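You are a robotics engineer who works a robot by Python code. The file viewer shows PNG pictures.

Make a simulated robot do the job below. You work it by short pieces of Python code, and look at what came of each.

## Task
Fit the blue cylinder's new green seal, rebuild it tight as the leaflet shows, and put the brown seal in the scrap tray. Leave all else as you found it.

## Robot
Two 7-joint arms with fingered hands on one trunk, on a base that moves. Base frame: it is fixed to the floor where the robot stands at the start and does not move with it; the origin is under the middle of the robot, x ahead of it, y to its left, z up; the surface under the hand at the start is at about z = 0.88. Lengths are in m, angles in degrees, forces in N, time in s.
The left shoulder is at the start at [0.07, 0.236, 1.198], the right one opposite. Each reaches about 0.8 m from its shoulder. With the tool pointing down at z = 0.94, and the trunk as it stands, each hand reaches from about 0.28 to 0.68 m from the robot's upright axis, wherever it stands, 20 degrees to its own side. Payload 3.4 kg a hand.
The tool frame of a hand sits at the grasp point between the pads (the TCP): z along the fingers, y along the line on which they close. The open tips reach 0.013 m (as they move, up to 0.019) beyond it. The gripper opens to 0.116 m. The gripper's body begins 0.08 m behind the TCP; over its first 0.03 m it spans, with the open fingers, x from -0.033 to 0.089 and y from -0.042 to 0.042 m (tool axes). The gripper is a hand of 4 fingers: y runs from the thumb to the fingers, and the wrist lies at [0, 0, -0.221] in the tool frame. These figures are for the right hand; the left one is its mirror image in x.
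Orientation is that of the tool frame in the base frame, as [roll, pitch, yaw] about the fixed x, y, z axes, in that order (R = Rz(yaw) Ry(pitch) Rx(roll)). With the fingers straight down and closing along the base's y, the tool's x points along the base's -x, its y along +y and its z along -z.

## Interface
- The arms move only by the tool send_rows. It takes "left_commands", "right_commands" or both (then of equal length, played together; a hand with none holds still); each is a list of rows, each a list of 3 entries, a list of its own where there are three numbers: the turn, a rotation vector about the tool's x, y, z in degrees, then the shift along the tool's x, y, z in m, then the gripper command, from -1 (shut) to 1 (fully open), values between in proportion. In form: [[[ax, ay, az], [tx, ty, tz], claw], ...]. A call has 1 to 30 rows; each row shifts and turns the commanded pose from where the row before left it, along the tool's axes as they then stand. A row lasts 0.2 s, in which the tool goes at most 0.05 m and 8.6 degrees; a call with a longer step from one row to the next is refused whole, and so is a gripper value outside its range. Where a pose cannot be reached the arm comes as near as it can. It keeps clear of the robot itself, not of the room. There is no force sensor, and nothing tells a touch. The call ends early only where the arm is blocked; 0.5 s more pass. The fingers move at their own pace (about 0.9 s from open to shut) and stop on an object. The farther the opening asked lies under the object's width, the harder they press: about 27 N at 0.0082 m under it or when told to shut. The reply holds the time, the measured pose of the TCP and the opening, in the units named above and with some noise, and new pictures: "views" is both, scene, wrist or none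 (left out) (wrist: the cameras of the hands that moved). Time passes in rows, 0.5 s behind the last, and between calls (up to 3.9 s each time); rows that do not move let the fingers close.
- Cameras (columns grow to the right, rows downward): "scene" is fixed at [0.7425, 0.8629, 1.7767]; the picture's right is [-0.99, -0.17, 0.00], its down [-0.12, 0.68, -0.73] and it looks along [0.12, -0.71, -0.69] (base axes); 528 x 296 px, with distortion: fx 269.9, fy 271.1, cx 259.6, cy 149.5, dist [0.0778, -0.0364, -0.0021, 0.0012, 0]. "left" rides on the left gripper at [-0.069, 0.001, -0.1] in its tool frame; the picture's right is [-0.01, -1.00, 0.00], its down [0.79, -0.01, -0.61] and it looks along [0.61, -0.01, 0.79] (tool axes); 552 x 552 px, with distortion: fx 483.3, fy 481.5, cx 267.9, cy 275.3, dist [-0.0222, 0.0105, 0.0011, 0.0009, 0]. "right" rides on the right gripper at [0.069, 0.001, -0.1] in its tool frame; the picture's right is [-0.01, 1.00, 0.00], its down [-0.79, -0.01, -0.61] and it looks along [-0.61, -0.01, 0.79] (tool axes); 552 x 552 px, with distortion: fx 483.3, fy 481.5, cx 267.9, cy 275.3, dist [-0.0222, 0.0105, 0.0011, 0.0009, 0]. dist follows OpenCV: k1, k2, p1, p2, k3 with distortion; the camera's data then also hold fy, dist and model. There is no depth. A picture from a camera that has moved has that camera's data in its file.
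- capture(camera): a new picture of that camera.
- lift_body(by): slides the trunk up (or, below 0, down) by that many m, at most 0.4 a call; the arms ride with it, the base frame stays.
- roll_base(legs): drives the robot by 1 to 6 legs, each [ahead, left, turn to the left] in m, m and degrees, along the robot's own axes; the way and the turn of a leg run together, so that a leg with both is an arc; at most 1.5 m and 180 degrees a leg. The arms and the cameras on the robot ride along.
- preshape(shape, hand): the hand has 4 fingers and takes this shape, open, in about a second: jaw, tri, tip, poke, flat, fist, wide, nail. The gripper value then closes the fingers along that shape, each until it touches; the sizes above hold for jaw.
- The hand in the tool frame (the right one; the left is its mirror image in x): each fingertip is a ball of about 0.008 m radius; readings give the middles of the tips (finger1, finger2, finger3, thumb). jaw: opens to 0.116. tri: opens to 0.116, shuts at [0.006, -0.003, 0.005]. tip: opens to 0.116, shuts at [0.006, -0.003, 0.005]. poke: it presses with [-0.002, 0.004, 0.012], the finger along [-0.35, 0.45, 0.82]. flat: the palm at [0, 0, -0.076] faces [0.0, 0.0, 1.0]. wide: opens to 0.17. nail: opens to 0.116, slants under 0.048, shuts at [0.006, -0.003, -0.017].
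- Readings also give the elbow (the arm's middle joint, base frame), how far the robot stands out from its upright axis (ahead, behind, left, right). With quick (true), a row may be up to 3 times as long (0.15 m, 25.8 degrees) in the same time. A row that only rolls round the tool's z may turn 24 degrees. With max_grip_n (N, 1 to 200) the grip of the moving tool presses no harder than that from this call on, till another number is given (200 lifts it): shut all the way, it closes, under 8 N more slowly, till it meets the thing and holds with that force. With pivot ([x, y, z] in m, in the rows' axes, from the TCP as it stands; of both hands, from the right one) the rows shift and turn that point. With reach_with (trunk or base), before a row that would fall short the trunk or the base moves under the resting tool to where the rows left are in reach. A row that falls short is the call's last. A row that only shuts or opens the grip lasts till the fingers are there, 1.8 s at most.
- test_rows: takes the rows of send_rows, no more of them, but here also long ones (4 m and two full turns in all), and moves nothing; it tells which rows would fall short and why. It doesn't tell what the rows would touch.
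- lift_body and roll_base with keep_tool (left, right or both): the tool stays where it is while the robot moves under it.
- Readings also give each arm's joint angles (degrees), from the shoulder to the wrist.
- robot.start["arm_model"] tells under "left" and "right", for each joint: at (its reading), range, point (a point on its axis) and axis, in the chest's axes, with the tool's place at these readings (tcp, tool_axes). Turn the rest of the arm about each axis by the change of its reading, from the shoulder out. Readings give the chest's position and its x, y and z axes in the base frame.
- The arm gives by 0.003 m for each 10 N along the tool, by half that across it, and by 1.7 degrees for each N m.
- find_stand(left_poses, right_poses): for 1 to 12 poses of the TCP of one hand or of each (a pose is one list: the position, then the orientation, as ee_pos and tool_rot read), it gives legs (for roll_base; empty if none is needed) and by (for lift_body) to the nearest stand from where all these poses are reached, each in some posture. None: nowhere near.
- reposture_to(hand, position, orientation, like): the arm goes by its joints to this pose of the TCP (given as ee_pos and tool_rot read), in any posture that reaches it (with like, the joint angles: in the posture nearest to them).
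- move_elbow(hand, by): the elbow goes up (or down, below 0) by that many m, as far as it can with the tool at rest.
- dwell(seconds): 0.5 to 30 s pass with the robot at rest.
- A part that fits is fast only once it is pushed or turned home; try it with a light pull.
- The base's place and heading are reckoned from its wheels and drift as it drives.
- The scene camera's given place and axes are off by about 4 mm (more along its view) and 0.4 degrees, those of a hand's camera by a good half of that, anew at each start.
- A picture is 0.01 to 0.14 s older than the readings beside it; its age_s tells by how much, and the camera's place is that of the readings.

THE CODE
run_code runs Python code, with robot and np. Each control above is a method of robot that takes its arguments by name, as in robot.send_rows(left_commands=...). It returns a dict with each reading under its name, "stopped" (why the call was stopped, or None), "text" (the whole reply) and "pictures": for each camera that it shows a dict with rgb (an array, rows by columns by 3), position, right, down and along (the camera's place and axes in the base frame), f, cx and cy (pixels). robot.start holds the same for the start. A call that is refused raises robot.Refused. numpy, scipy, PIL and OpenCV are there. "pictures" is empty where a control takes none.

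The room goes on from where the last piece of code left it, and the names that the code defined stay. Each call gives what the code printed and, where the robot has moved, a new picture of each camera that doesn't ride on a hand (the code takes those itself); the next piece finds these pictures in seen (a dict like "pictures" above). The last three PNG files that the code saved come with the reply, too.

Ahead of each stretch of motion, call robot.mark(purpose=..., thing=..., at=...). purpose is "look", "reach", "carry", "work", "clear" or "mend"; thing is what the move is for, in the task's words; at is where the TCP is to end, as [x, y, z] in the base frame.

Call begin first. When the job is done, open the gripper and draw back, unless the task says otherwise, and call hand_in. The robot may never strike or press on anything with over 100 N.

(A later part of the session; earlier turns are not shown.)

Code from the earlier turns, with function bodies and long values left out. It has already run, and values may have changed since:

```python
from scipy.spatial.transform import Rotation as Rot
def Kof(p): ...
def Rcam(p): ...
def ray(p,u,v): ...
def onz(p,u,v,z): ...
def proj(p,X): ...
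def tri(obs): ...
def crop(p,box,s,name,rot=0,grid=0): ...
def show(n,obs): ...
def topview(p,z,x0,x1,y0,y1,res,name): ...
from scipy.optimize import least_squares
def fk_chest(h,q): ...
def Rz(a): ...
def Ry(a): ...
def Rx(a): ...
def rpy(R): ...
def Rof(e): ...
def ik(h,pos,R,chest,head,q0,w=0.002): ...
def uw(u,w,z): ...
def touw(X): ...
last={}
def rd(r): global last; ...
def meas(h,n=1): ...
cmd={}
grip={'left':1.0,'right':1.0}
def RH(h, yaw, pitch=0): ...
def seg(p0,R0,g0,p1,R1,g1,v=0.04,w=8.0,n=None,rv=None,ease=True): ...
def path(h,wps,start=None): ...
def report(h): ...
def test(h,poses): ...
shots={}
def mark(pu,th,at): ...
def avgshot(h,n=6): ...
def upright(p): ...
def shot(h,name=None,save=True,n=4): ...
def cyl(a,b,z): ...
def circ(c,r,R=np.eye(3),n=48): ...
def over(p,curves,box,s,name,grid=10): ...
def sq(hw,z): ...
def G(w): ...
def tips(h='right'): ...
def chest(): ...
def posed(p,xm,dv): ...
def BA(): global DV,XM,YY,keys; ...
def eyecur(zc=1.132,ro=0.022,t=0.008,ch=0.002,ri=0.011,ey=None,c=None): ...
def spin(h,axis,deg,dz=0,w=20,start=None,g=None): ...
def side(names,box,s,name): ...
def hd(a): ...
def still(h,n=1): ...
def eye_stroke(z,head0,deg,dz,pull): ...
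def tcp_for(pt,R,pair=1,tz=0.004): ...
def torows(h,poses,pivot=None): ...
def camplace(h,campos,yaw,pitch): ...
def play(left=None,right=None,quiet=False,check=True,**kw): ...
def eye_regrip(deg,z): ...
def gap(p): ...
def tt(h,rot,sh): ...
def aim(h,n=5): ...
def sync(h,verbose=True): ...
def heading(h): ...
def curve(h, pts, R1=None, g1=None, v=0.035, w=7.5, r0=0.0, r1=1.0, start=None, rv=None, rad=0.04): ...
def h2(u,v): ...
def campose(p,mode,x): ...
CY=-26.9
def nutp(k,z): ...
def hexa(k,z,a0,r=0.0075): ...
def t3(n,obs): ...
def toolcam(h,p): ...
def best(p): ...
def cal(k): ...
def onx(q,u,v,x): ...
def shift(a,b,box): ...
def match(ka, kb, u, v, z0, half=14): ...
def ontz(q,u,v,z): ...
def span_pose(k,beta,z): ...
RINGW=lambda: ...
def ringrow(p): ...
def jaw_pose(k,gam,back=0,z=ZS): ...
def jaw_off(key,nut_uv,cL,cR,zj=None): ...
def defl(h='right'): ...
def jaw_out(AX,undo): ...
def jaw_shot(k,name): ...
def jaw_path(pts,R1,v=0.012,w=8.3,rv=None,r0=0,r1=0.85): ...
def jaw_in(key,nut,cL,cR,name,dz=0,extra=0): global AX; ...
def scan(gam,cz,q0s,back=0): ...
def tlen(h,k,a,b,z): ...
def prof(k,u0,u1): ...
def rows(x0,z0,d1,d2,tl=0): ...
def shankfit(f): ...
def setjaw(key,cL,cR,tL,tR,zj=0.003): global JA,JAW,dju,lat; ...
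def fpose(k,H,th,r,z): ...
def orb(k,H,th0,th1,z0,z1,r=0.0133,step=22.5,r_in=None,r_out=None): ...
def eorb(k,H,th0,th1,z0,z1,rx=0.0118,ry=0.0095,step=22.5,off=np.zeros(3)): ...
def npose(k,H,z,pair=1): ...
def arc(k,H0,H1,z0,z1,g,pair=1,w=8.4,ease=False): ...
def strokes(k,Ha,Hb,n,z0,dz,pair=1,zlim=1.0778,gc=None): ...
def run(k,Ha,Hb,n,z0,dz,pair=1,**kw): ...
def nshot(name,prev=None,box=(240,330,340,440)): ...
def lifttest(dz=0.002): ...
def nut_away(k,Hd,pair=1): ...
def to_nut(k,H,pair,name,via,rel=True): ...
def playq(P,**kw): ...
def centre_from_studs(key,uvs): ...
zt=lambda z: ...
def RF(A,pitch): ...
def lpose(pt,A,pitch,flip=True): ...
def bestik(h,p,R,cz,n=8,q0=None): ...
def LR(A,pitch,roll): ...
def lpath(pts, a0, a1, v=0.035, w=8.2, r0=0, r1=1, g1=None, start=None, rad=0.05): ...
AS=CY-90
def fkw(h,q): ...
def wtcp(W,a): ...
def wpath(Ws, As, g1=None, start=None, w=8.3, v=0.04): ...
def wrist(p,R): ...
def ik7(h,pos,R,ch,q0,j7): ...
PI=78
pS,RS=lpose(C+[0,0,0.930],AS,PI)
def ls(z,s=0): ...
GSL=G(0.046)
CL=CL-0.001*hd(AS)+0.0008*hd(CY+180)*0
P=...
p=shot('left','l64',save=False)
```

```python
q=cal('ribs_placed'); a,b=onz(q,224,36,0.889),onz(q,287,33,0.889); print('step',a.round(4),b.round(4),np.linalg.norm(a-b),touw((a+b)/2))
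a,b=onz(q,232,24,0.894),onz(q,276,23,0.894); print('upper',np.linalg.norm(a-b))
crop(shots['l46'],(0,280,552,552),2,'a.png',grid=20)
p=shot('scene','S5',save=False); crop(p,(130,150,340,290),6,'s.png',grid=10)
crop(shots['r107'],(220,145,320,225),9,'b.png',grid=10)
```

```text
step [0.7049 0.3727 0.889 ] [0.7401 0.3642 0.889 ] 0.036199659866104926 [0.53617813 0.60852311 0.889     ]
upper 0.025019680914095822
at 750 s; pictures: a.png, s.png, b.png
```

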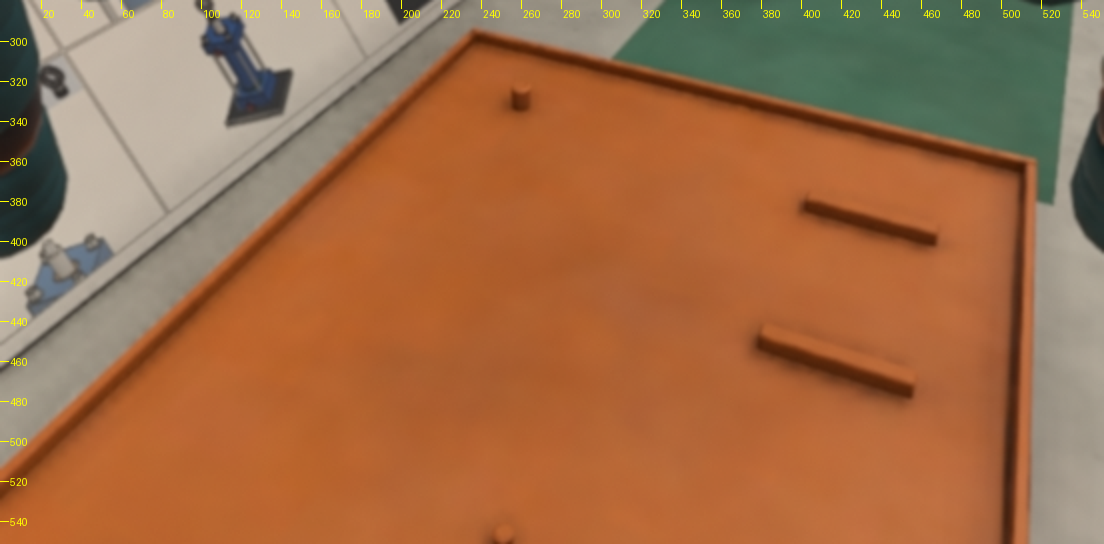

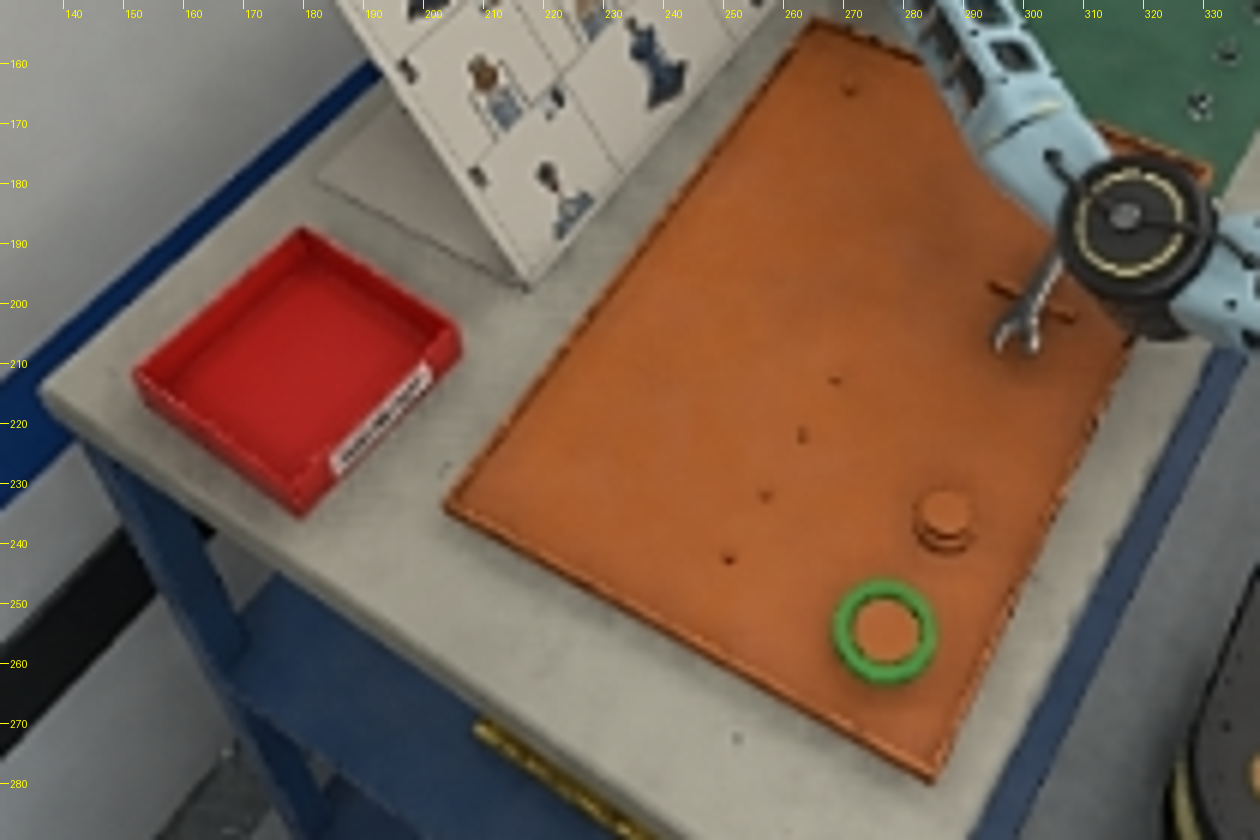

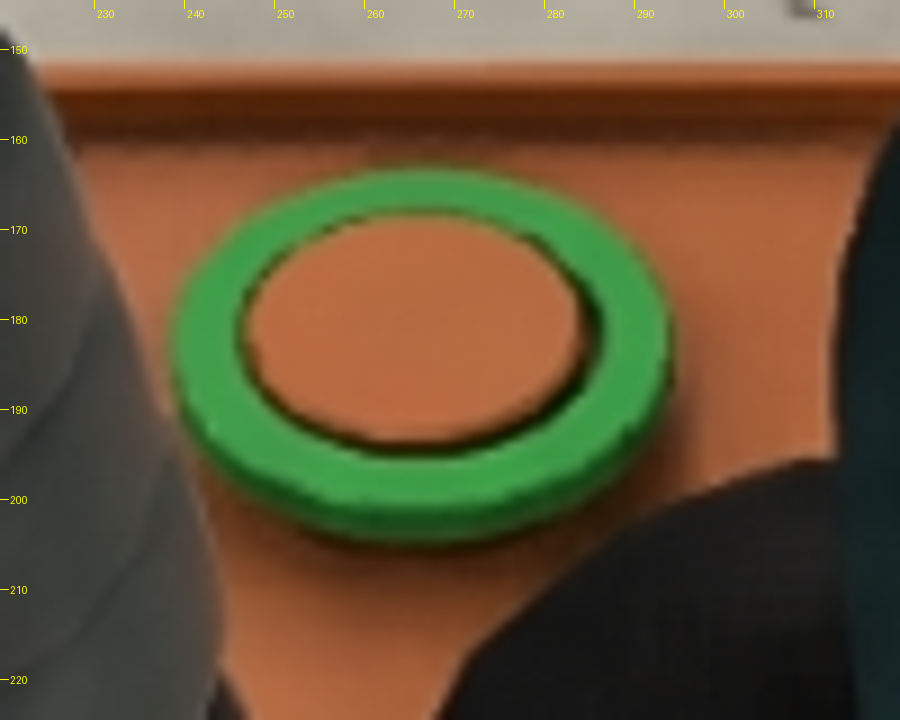

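```python
g=G(0.048)
P=[(ls(0.946),RS,g),(ls(0.946,-0.008),RS,g),(ls(0.939,-0.008),RS,g),(ls(0.932,-0.008),RS,g)]
play(left=P); tips('left'); sync('left'); p=shot('left','l65',save=False); p['aim']=cmd['left']; side(['l64','l65'],(130,110,450,430),3,'a.png')
```

```text
left pos [ 0.7074 -0.1929  0.9556] err mm [-0.8 -0.6  4. ] deg [-0.1 -0.3 -0. ] w 0.0482 q [71.8, 5.2, -64.0, 47.9, -46.1, 60.7, -168.1] t 752.2
[[-0.0191, 0.0323, 0.0046], [0.0191, 0.0336, 0.0045], [0.0194, -0.0324, 0.0048], [-0.0189, -0.0317, 0.0046]]
sync left drift [-0.  -0.5  0.3] [ 0.01 -0.01  0.01] meas-aim [-0.8 -0.1  3.7]
at 752 s; pictures: scene, a.png
```

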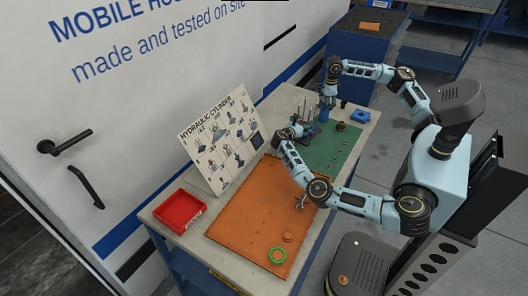

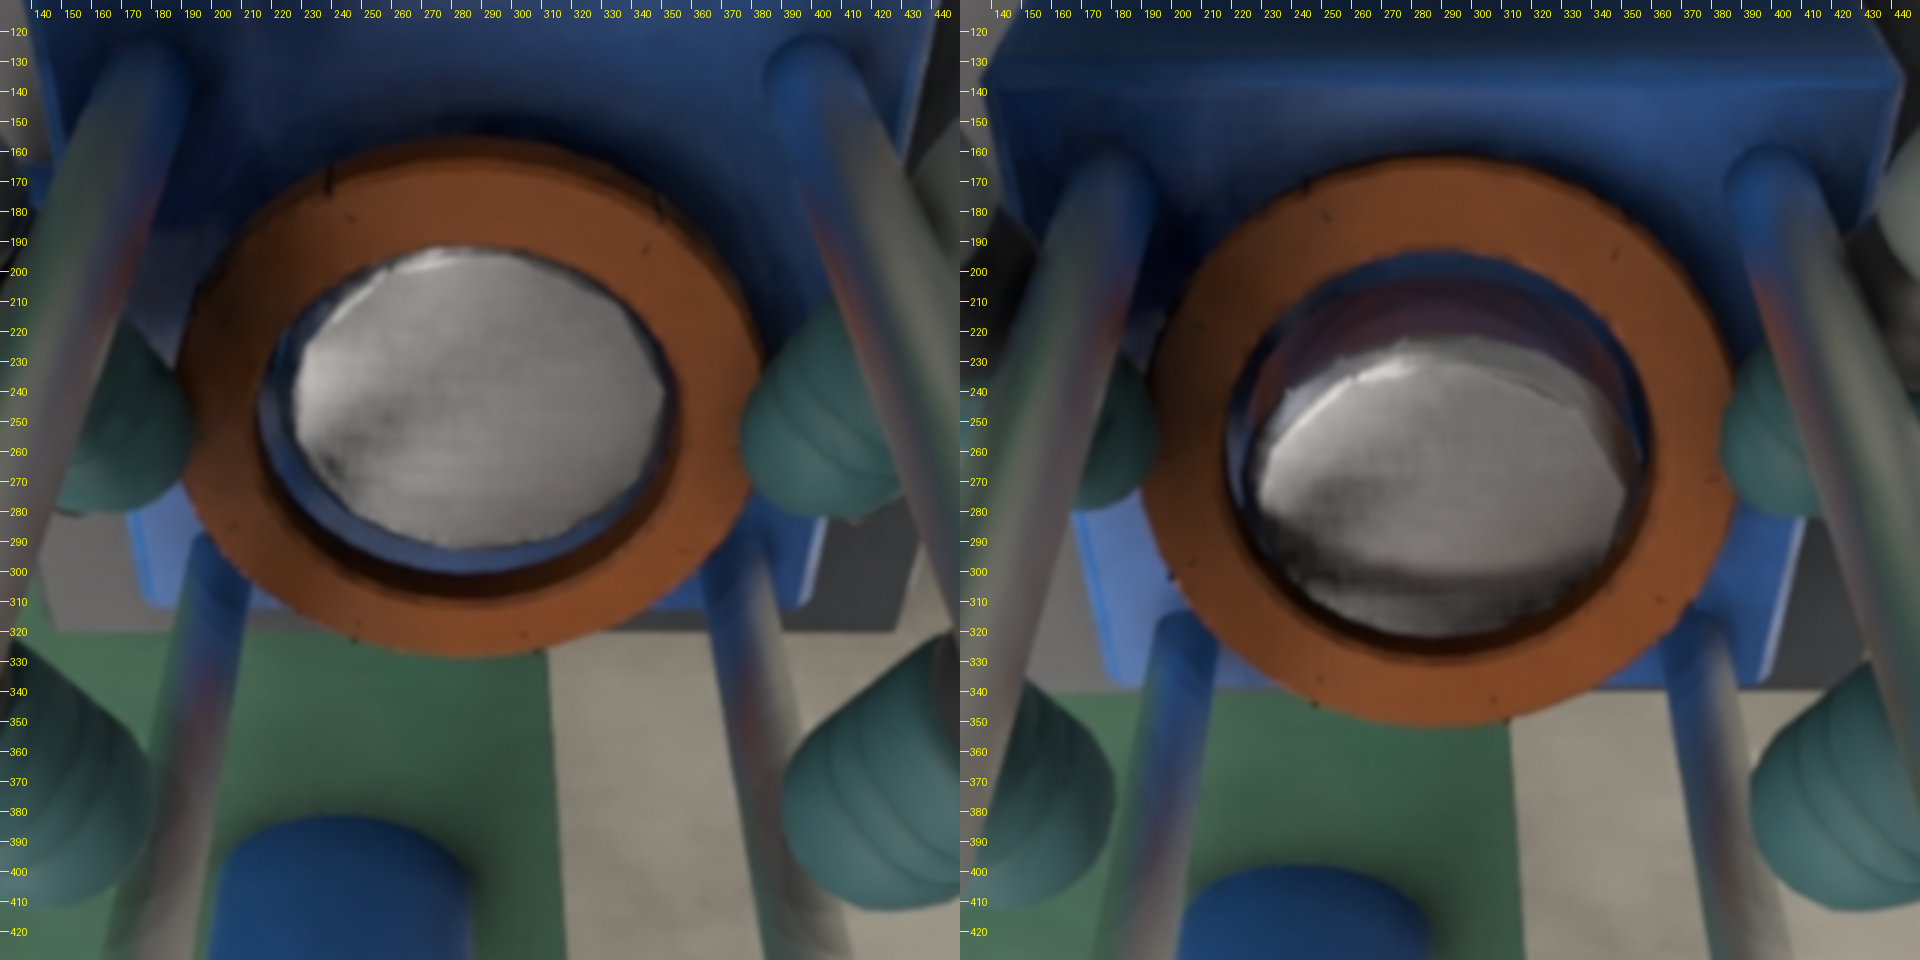

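```python
import inspect
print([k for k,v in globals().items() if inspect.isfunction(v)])
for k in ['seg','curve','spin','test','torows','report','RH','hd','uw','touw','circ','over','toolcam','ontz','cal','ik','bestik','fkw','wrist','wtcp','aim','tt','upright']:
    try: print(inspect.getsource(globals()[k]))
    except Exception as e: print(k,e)
p=shot('left','seal_now'); s=shot('scene','scene_now')
print(last['text']); print(CL,AS,PI,cmd['left'],grip)
```

```text
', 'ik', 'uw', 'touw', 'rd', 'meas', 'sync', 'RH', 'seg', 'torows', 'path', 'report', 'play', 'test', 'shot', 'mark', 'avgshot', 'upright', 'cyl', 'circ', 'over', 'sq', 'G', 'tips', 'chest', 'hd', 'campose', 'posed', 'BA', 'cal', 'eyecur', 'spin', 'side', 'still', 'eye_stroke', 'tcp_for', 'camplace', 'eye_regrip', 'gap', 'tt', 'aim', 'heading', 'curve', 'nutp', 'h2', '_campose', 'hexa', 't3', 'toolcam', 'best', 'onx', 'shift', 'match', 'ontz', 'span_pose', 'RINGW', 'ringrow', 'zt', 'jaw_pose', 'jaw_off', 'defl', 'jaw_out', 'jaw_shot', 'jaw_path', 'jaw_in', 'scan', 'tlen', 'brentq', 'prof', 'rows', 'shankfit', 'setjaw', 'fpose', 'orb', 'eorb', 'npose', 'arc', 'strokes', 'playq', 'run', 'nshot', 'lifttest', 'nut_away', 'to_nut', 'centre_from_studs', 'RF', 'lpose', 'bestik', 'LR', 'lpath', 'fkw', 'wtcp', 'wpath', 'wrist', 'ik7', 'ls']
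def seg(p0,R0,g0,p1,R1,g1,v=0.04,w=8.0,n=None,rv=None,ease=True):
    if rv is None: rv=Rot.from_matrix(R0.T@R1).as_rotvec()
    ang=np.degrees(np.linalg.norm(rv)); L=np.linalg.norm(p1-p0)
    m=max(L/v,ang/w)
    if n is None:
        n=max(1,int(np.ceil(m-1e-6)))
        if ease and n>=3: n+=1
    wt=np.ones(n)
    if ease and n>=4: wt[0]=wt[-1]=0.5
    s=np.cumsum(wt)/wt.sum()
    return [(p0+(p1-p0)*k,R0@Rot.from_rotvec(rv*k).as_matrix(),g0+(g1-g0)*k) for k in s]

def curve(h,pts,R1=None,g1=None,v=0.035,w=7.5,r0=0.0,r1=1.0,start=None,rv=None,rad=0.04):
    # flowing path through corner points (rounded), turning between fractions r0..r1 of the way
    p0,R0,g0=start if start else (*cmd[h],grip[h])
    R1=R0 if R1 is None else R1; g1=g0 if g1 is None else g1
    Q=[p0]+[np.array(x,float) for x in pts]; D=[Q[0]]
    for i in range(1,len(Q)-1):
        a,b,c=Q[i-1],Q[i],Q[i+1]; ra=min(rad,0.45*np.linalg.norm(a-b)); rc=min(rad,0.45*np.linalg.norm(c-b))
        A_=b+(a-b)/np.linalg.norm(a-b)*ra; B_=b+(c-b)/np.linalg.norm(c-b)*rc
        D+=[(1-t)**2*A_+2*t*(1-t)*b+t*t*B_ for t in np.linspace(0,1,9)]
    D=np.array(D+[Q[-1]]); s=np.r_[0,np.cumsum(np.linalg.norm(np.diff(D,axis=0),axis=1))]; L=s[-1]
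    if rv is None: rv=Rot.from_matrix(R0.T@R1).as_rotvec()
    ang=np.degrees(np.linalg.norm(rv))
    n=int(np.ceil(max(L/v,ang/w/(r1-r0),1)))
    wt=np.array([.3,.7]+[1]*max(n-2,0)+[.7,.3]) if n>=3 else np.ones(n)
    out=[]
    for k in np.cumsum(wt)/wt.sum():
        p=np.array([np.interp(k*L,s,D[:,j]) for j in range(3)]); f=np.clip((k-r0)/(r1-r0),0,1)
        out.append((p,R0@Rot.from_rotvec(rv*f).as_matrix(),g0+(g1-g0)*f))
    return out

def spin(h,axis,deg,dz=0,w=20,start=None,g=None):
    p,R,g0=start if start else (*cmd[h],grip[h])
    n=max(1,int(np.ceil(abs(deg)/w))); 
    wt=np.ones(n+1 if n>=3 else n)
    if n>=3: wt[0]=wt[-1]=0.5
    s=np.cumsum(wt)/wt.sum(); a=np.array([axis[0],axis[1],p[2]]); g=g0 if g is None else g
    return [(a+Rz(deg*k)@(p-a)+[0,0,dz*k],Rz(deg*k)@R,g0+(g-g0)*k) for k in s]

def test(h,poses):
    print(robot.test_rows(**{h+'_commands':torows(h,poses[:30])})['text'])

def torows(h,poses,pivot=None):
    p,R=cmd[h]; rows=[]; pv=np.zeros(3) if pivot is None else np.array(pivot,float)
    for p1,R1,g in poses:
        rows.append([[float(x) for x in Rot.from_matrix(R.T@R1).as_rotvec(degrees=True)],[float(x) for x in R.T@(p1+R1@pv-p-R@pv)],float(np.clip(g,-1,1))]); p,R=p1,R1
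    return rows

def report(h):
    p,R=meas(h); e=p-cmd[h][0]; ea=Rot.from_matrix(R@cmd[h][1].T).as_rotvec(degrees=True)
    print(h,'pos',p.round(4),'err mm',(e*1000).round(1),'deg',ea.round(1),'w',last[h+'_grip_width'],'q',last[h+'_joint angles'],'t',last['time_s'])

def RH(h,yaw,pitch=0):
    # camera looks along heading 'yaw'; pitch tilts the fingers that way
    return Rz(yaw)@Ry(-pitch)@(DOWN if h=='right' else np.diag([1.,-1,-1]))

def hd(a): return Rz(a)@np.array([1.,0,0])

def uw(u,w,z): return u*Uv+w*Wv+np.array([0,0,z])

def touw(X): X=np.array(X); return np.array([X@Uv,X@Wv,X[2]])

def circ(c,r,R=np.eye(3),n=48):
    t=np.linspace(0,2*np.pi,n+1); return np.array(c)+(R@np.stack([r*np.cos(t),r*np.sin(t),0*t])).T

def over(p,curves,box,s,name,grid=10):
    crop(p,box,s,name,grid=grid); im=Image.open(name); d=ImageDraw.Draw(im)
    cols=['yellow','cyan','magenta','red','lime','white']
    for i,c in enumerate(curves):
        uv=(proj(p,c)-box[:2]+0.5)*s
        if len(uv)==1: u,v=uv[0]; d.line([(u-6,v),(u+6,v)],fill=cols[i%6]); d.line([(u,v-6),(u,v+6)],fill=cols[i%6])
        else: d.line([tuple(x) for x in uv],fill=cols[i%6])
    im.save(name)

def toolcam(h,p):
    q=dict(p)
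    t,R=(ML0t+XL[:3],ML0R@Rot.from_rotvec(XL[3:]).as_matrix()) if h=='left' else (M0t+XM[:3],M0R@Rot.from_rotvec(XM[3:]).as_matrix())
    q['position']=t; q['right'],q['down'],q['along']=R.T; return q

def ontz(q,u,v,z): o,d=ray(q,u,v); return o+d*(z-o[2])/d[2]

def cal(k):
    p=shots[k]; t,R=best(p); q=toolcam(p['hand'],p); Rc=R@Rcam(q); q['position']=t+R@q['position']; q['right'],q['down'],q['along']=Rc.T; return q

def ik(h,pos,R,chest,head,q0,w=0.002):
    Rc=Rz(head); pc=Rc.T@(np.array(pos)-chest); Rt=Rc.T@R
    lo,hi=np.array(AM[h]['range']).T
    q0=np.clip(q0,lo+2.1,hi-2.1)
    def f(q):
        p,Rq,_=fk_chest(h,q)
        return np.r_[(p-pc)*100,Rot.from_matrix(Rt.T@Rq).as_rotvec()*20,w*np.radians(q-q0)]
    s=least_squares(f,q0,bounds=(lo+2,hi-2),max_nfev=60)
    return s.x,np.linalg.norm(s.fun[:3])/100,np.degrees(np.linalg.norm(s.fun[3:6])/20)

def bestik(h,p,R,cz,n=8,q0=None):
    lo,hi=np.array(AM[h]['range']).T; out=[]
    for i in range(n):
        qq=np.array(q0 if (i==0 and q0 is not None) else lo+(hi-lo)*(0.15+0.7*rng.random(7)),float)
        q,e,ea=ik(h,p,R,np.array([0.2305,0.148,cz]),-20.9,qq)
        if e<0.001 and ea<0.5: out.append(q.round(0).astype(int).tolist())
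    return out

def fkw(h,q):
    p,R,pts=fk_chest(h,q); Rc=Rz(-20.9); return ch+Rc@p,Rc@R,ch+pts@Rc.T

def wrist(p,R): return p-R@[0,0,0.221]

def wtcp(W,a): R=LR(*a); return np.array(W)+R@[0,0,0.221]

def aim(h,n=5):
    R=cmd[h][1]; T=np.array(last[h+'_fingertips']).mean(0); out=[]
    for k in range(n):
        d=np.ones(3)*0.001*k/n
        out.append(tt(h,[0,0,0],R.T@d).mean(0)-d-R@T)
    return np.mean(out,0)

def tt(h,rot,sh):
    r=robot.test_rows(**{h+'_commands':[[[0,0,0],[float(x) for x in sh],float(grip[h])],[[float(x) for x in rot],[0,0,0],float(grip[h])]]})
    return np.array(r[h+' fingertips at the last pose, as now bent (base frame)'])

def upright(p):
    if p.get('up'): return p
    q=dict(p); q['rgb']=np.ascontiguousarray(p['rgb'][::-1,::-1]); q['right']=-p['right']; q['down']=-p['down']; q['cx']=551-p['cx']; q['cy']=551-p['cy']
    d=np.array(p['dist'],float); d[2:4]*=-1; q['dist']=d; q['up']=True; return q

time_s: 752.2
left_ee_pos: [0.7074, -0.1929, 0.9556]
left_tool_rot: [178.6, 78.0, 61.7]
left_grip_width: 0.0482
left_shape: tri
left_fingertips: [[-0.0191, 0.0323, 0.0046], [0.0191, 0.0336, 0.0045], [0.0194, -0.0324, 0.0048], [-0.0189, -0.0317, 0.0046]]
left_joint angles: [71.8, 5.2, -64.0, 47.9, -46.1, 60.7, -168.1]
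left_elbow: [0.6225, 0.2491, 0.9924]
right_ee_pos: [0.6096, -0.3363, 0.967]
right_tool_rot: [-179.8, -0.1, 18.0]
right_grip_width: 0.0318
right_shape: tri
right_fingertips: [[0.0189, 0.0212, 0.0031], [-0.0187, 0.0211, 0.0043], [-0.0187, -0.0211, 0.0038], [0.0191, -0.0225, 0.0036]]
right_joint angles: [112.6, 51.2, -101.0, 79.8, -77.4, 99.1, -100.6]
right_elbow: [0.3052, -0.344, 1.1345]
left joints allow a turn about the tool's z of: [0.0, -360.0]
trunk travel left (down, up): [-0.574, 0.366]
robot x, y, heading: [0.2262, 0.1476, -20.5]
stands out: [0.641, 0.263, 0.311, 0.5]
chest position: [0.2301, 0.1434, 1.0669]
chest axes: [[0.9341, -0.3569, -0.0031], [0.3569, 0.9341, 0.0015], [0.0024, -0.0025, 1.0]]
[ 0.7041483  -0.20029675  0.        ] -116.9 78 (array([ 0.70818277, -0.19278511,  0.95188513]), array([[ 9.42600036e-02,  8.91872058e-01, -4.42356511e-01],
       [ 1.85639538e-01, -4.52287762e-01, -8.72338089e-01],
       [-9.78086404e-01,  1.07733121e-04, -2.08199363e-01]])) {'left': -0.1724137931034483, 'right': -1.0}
at 752 s; pictures: seal_now.png, scene_now.png
```

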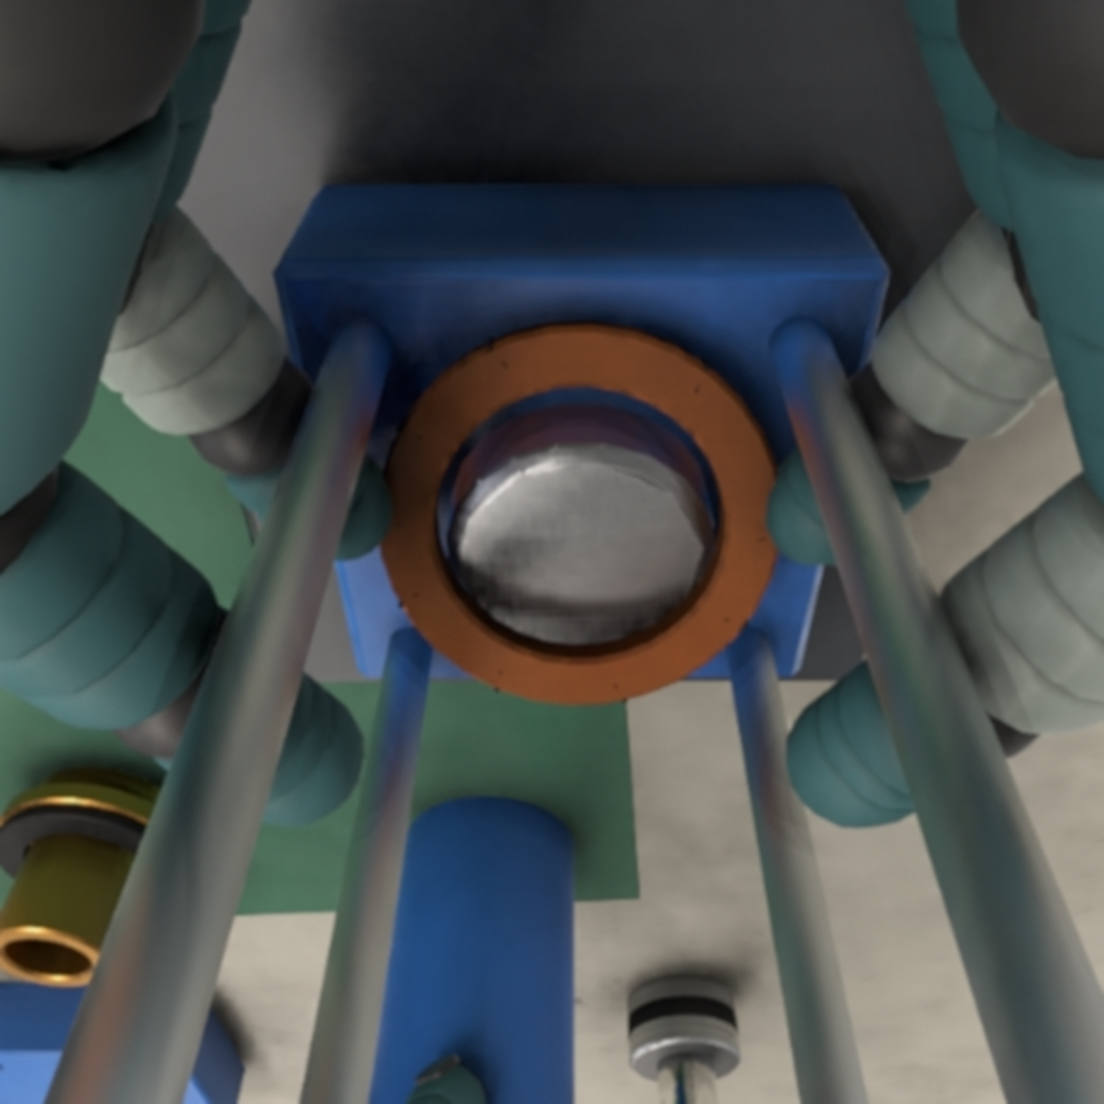

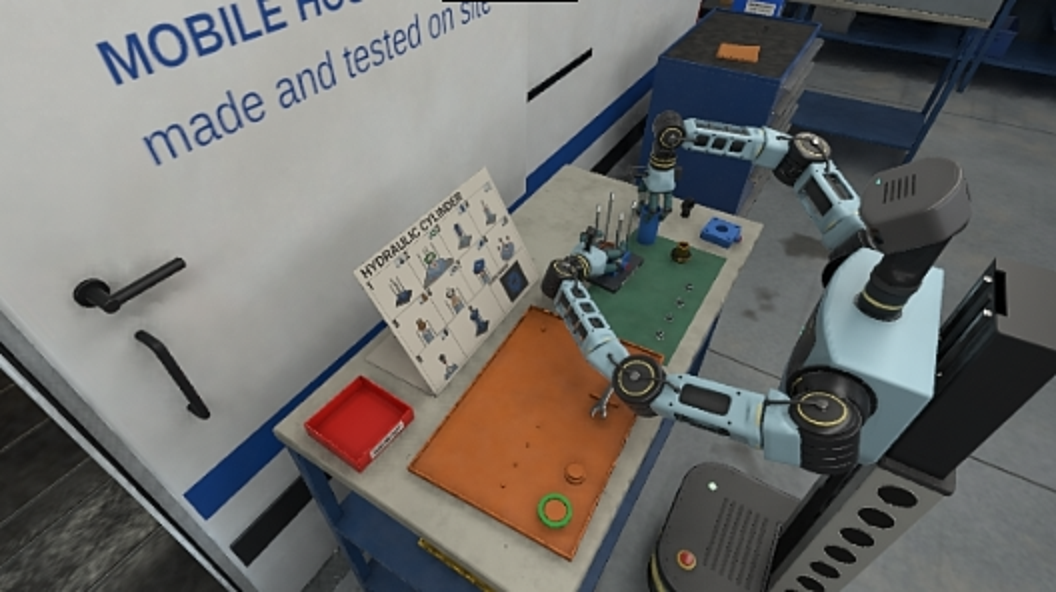

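```python
shots['seal_now']['aim']=cmd['left']
p=shots['seal_now']; rgb=p['rgb'].astype(float)
crop(p,(160,130,420,380),4,'c.png',grid=10)
```

```text
at 752 s; pictures: c.png
```

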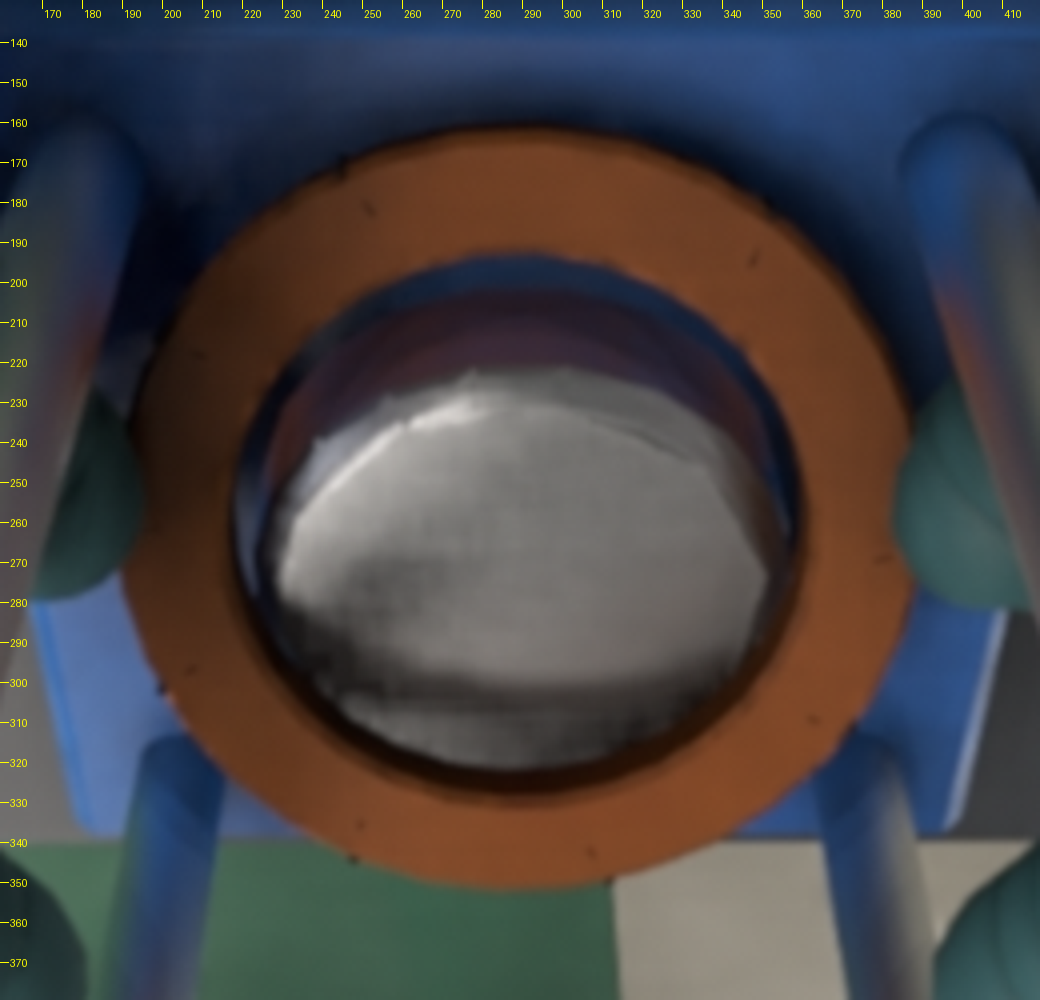

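```python
def ringfit(q,outer,inner,c0,ro=0.0285,ri=0.0205,n0=(0,0)):
    def f(x):
        R=Rot.from_rotvec([x[3],x[4],0]).as_matrix(); n=R[:,2]; c=x[:3]; res=[]
        for pts,r in ((outer,ro),(inner,ri)):
            for u,v in pts:
                o,d=ray(q,u,v); X=o+d*((c-o)@n)/(d@n); res.append((np.linalg.norm(X-c)-r)*1000)
        return res
    s=least_squares(f,np.r_[c0,n0]); R=Rot.from_rotvec([s.x[3],s.x[4],0]).as_matrix()
    return s.x[:3],R,np.round(s.fun,2)
q=cal('seal_now')
outer=[(289,164),(245,173),(212,198),(195,232),(190,280),(203,306),(247,343),(288,351),(312,349),(373,311),(388,280),(385,236),(351,183)]
inner=[(290,192),(250,204),(222,235),(216,262),(232,302),(260,324),(288,331),(320,324),(350,295),(362,258),(350,219),(320,198)]
c,R,res=ringfit(q,outer,inner,CL+[0,0,0.935])
print(c,(c-CL)@hd(AS),(c-CL)@hd(AS+90),R[:,2]@hd(AS),R[:,2]@hd(AS+90),np.degrees(np.arccos(R[2,2])),res)
t,Rt=best(shots['seal_now'])
T=np.array(last['left_fingertips'])
for x in T: X=t+Rt@x; print(X.round(4),'rel ring', round((X-c)@R[:,2]*1000,1), round((X-CL)@hd(AS)*1000,1), round((X-CL)@hd(AS+90)*1000,1))
over(q,[circ(c,0.0285,R),circ(c,0.0205,R),circ(CL+[0,0,0.922],0.0195),circ(CL+[0,0,0.934],0.0175)],(160,130,420,380),4,'c.png')
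```

```text
[ 0.7069851  -0.19603802  0.93578268] -0.005081389479981169 0.0006030532056007673 -0.3389062440414977 0.012728618566859905 19.824802998337713 [-0.31 -0.03 -0.07 -0.58  0.42 -0.12 -0.26 -0.48 -0.27  0.23  0.29 -0.68
 -0.17  0.26  0.07  0.23  0.34 -0.12  0.21  0.67  0.47 -0.48  0.06  0.69
  0.27]
[ 0.7326 -0.2147  0.9715] rel ring 32.2 -0.1 31.8
[ 0.7375 -0.2082  0.9341] rel ring -0.1 -8.1 33.3
[ 0.6785 -0.1785  0.9335] rel ring -1.6 -7.9 -32.7
[ 0.6755 -0.1856  0.9711] rel ring 31.1 -0.1 -32.2
at 752 s; pictures: c.png
```

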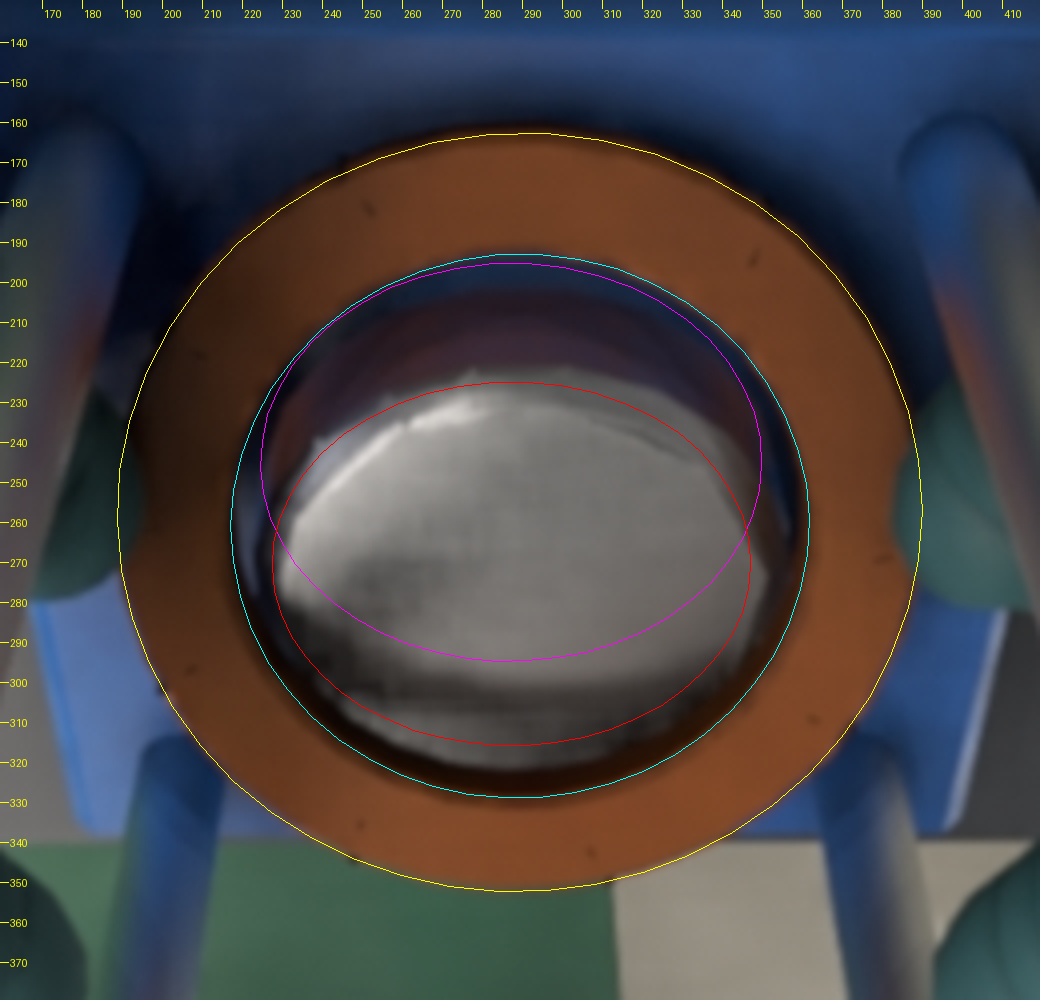

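```python
mark('mend','brown seal',ls(0.9325,-0.006))
play(left=path('left',[dict(p=ls(0.9325,-0.006),g=G(0.062),n=2)]),max_grip_n=4)
defl('left')
p=shot('left','seal2',save=False); p['aim']=cmd['left']
crop(p,(140,130,440,380),4,'c.png',grid=10)
```

```text
left pos [ 0.7072 -0.1939  0.9528] err mm [-0.1  0.2  0.7] deg [ 0.2 -0.1 -0.2] w 0.0607 q [71.7, 5.0, -64.2, 47.9, -46.3, 60.5, -167.9] t 753.9
  tool-frame err mm [-0.6 -0.2 -0.3] deg [0.2 0.3 0.1] tips y [38.8, 36.8, -37.2, -38.8] z [4.9, 4.1, 4.0, 4.6]
at 754 s; pictures: scene, c.png
```

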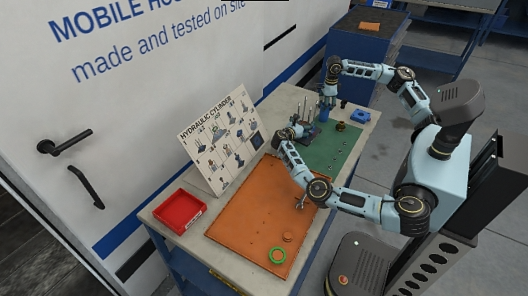

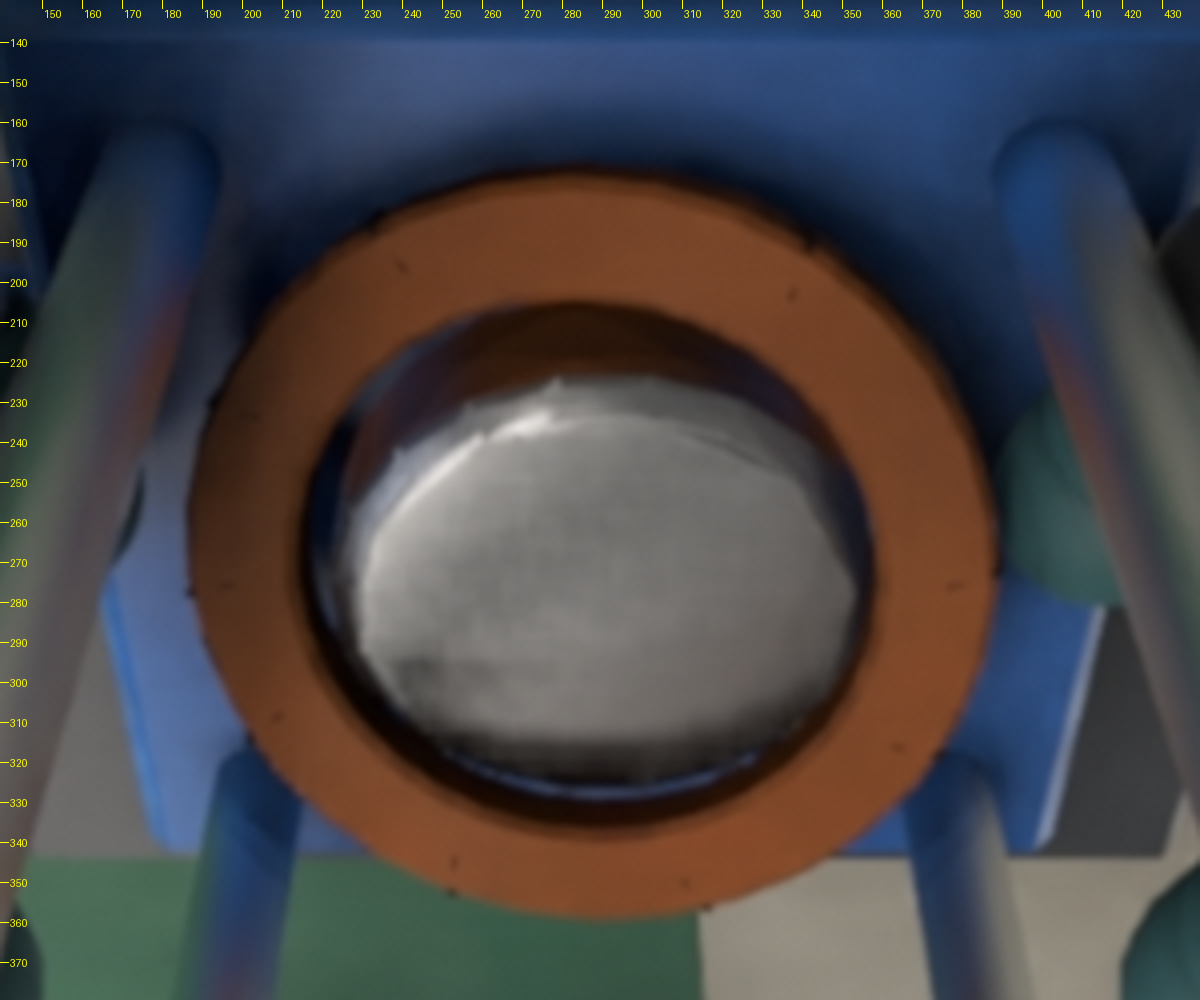

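```python
q=cal('seal2')
outer=[(285,174),(233,186),(193,231),(186,260),(187,278),(202,316),(252,352),(290,359),(316,356),(375,317),(389,272),(384,235),(342,192)]
inner=[(283,204),(250,212),(222,236),(213,268),(228,307),(255,331),(290,339),(325,330),(352,302),(360,268),(346,233),(318,212)]
c,R,res=ringfit(q,outer,inner,CL+[0,0,0.935])
print(c,(c-CL)@hd(AS),(c-CL)@hd(AS+90),R[:,2]@hd(AS),R[:,2]@hd(AS+90),np.degrees(np.arccos(R[2,2])),res)
t,Rt=best(shots['seal2'])
T=np.array(last['left_fingertips'])
for x in T: X=t+Rt@x; print(X.round(4),'rel ring', round((X-c)@R[:,2]*1000,1), round((X-CL)@hd(AS)*1000,1), round((X-CL)@hd(AS+90)*1000,1))
over(q,[circ(c,0.0285,R),circ(c,0.0205,R),circ(CL+[0,0,0.922],0.0195),circ(CL+[0,0,0.934],0.0175)]+[circ(t+Rt@x,0.008,Rcam(q)) for x in T[1:3]],(120,110,460,400),3,'c.png')
```

```text
[ 0.7051355  -0.19796357  0.93778268] -0.002527360485875994 -0.00017522428245497112 -0.26154980140546025 -0.07647553381654296 15.813146468123684 [ 0.03  0.17 -0.24 -0.14 -0.1   0.24 -0.23 -0.25 -0.3  -0.09 -0.17  0.45
 -0.39  0.12  0.05  0.23  0.13 -0.35  0.39  0.55  0.32 -0.2   0.04  0.12
 -0.04]
[ 0.7377 -0.2197  0.9698] rel ring 26.6 2.1 38.7
[ 0.7399 -0.211   0.933 ] rel ring -6.3 -6.6 36.7
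[ 0.6741 -0.1772  0.9324] rel ring -1.2 -7.0 -37.3
[ 0.6687 -0.1842  0.9697] rel ring 32.6 1.7 -38.9
at 754 s; pictures: c.png
```

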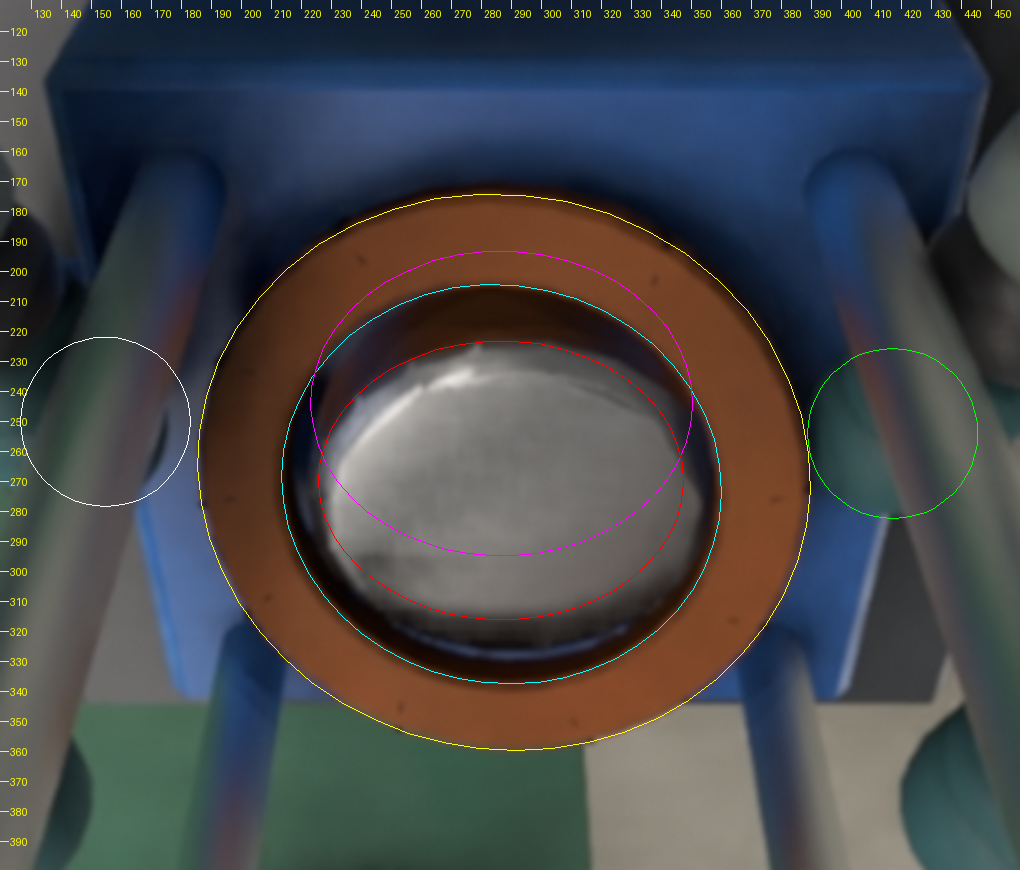

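```python
mark('reach','brown seal',ls(0.9335,-0.003))
play(left=path('left',[dict(p=ls(0.9335,-0.003),n=1),dict(g=G(0.046),n=1)]),max_grip_n=4)
defl('left')
p=shot('left','seal3',save=False); p['aim']=cmd['left']
crop(p,(140,130,440,380),4,'c.png',grid=10)
```

```text
left pos [ 0.706  -0.1964  0.9536] err mm [0.1 0.4 0.5] deg [ 0.1 -0.  -0.1] w 0.0479 q [71.8, 4.6, -64.2, 47.5, -46.3, 60.4, -167.9] t 755.5
  tool-frame err mm [-0.4 -0.1 -0.5] deg [ 0.1  0.1 -0. ] tips y [31.2, 33.9, -34.2, -31.1] z [4.8, 4.9, 6.2, 5.0]
at 756 s; pictures: scene, c.png
```

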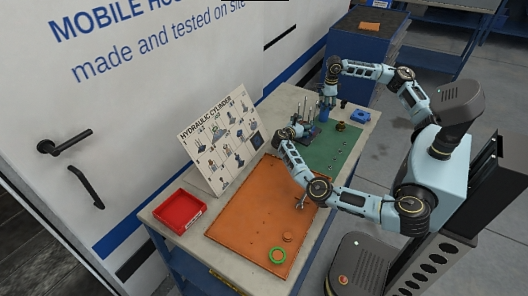

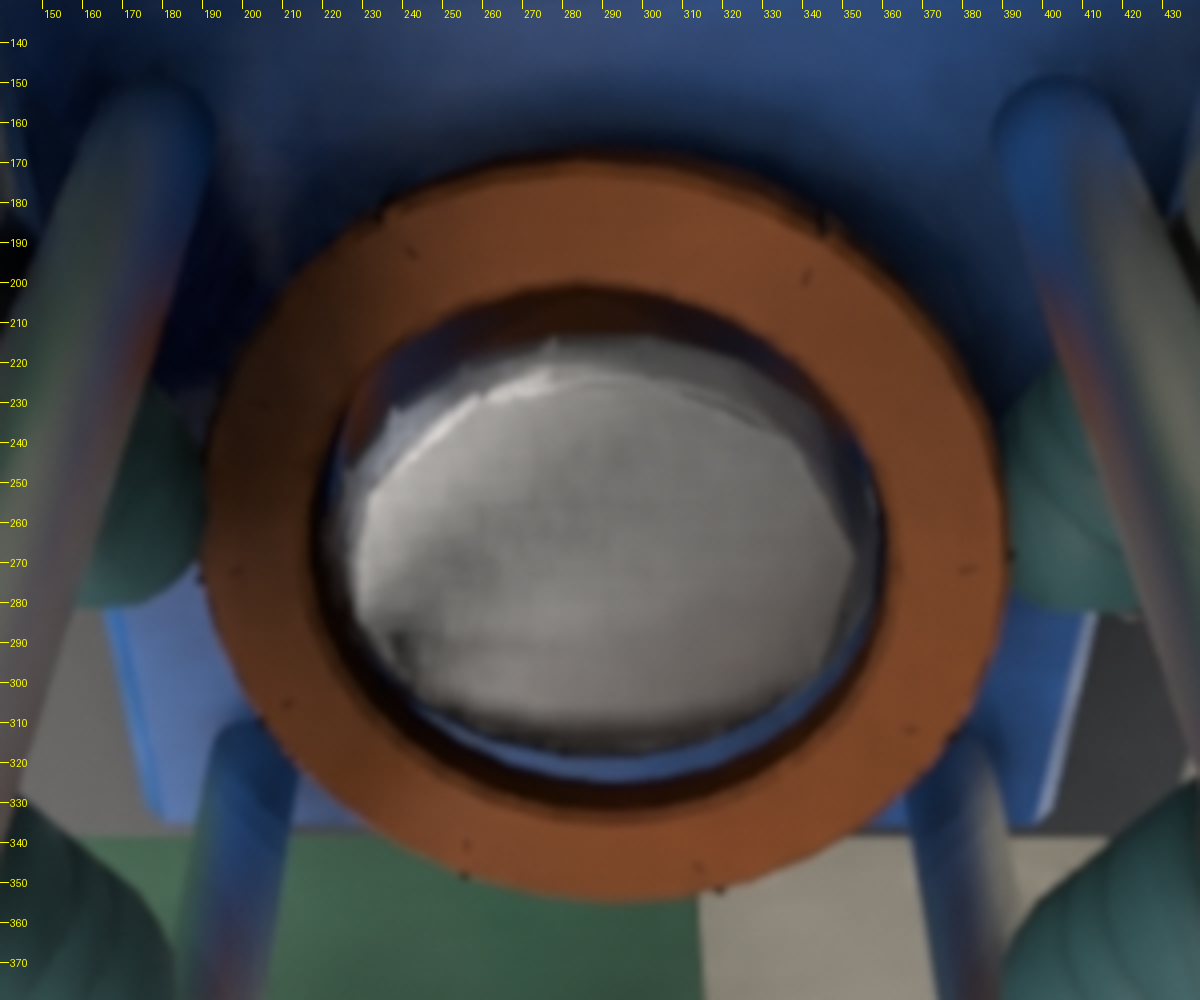

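```python
mark('carry','brown seal',ls(1.10,-0.002))
play(left=[(ls(z,s),cmd['left'][1],grip['left']) for z,s in ((0.9355,-0.0025),(0.939,-0.002),(0.945,-0.002),(0.955,-0.002),(0.965,-0.002),(0.97,-0.002))],max_grip_n=4)
defl('left')
p=shot('left','seal4',save=False); p['aim']=cmd['left']
crop(p,(100,60,480,420),3,'c.png',grid=10)
```

```text
left pos [ 0.7062 -0.1983  0.9891] err mm [ 0.7 -0.6 -0.5] deg [ 0.1 -0.  -0.1] w 0.0473 q [75.5, 5.3, -65.3, 49.1, -44.8, 60.0, -164.4] t 757.4
  tool-frame err mm [0.5 0.9 0.3] deg [ 0.1  0.1 -0. ] tips y [31.2, 32.6, -32.3, -31.1] z [5.8, 4.7, 5.3, 5.0]
at 757 s; pictures: scene, c.png
```

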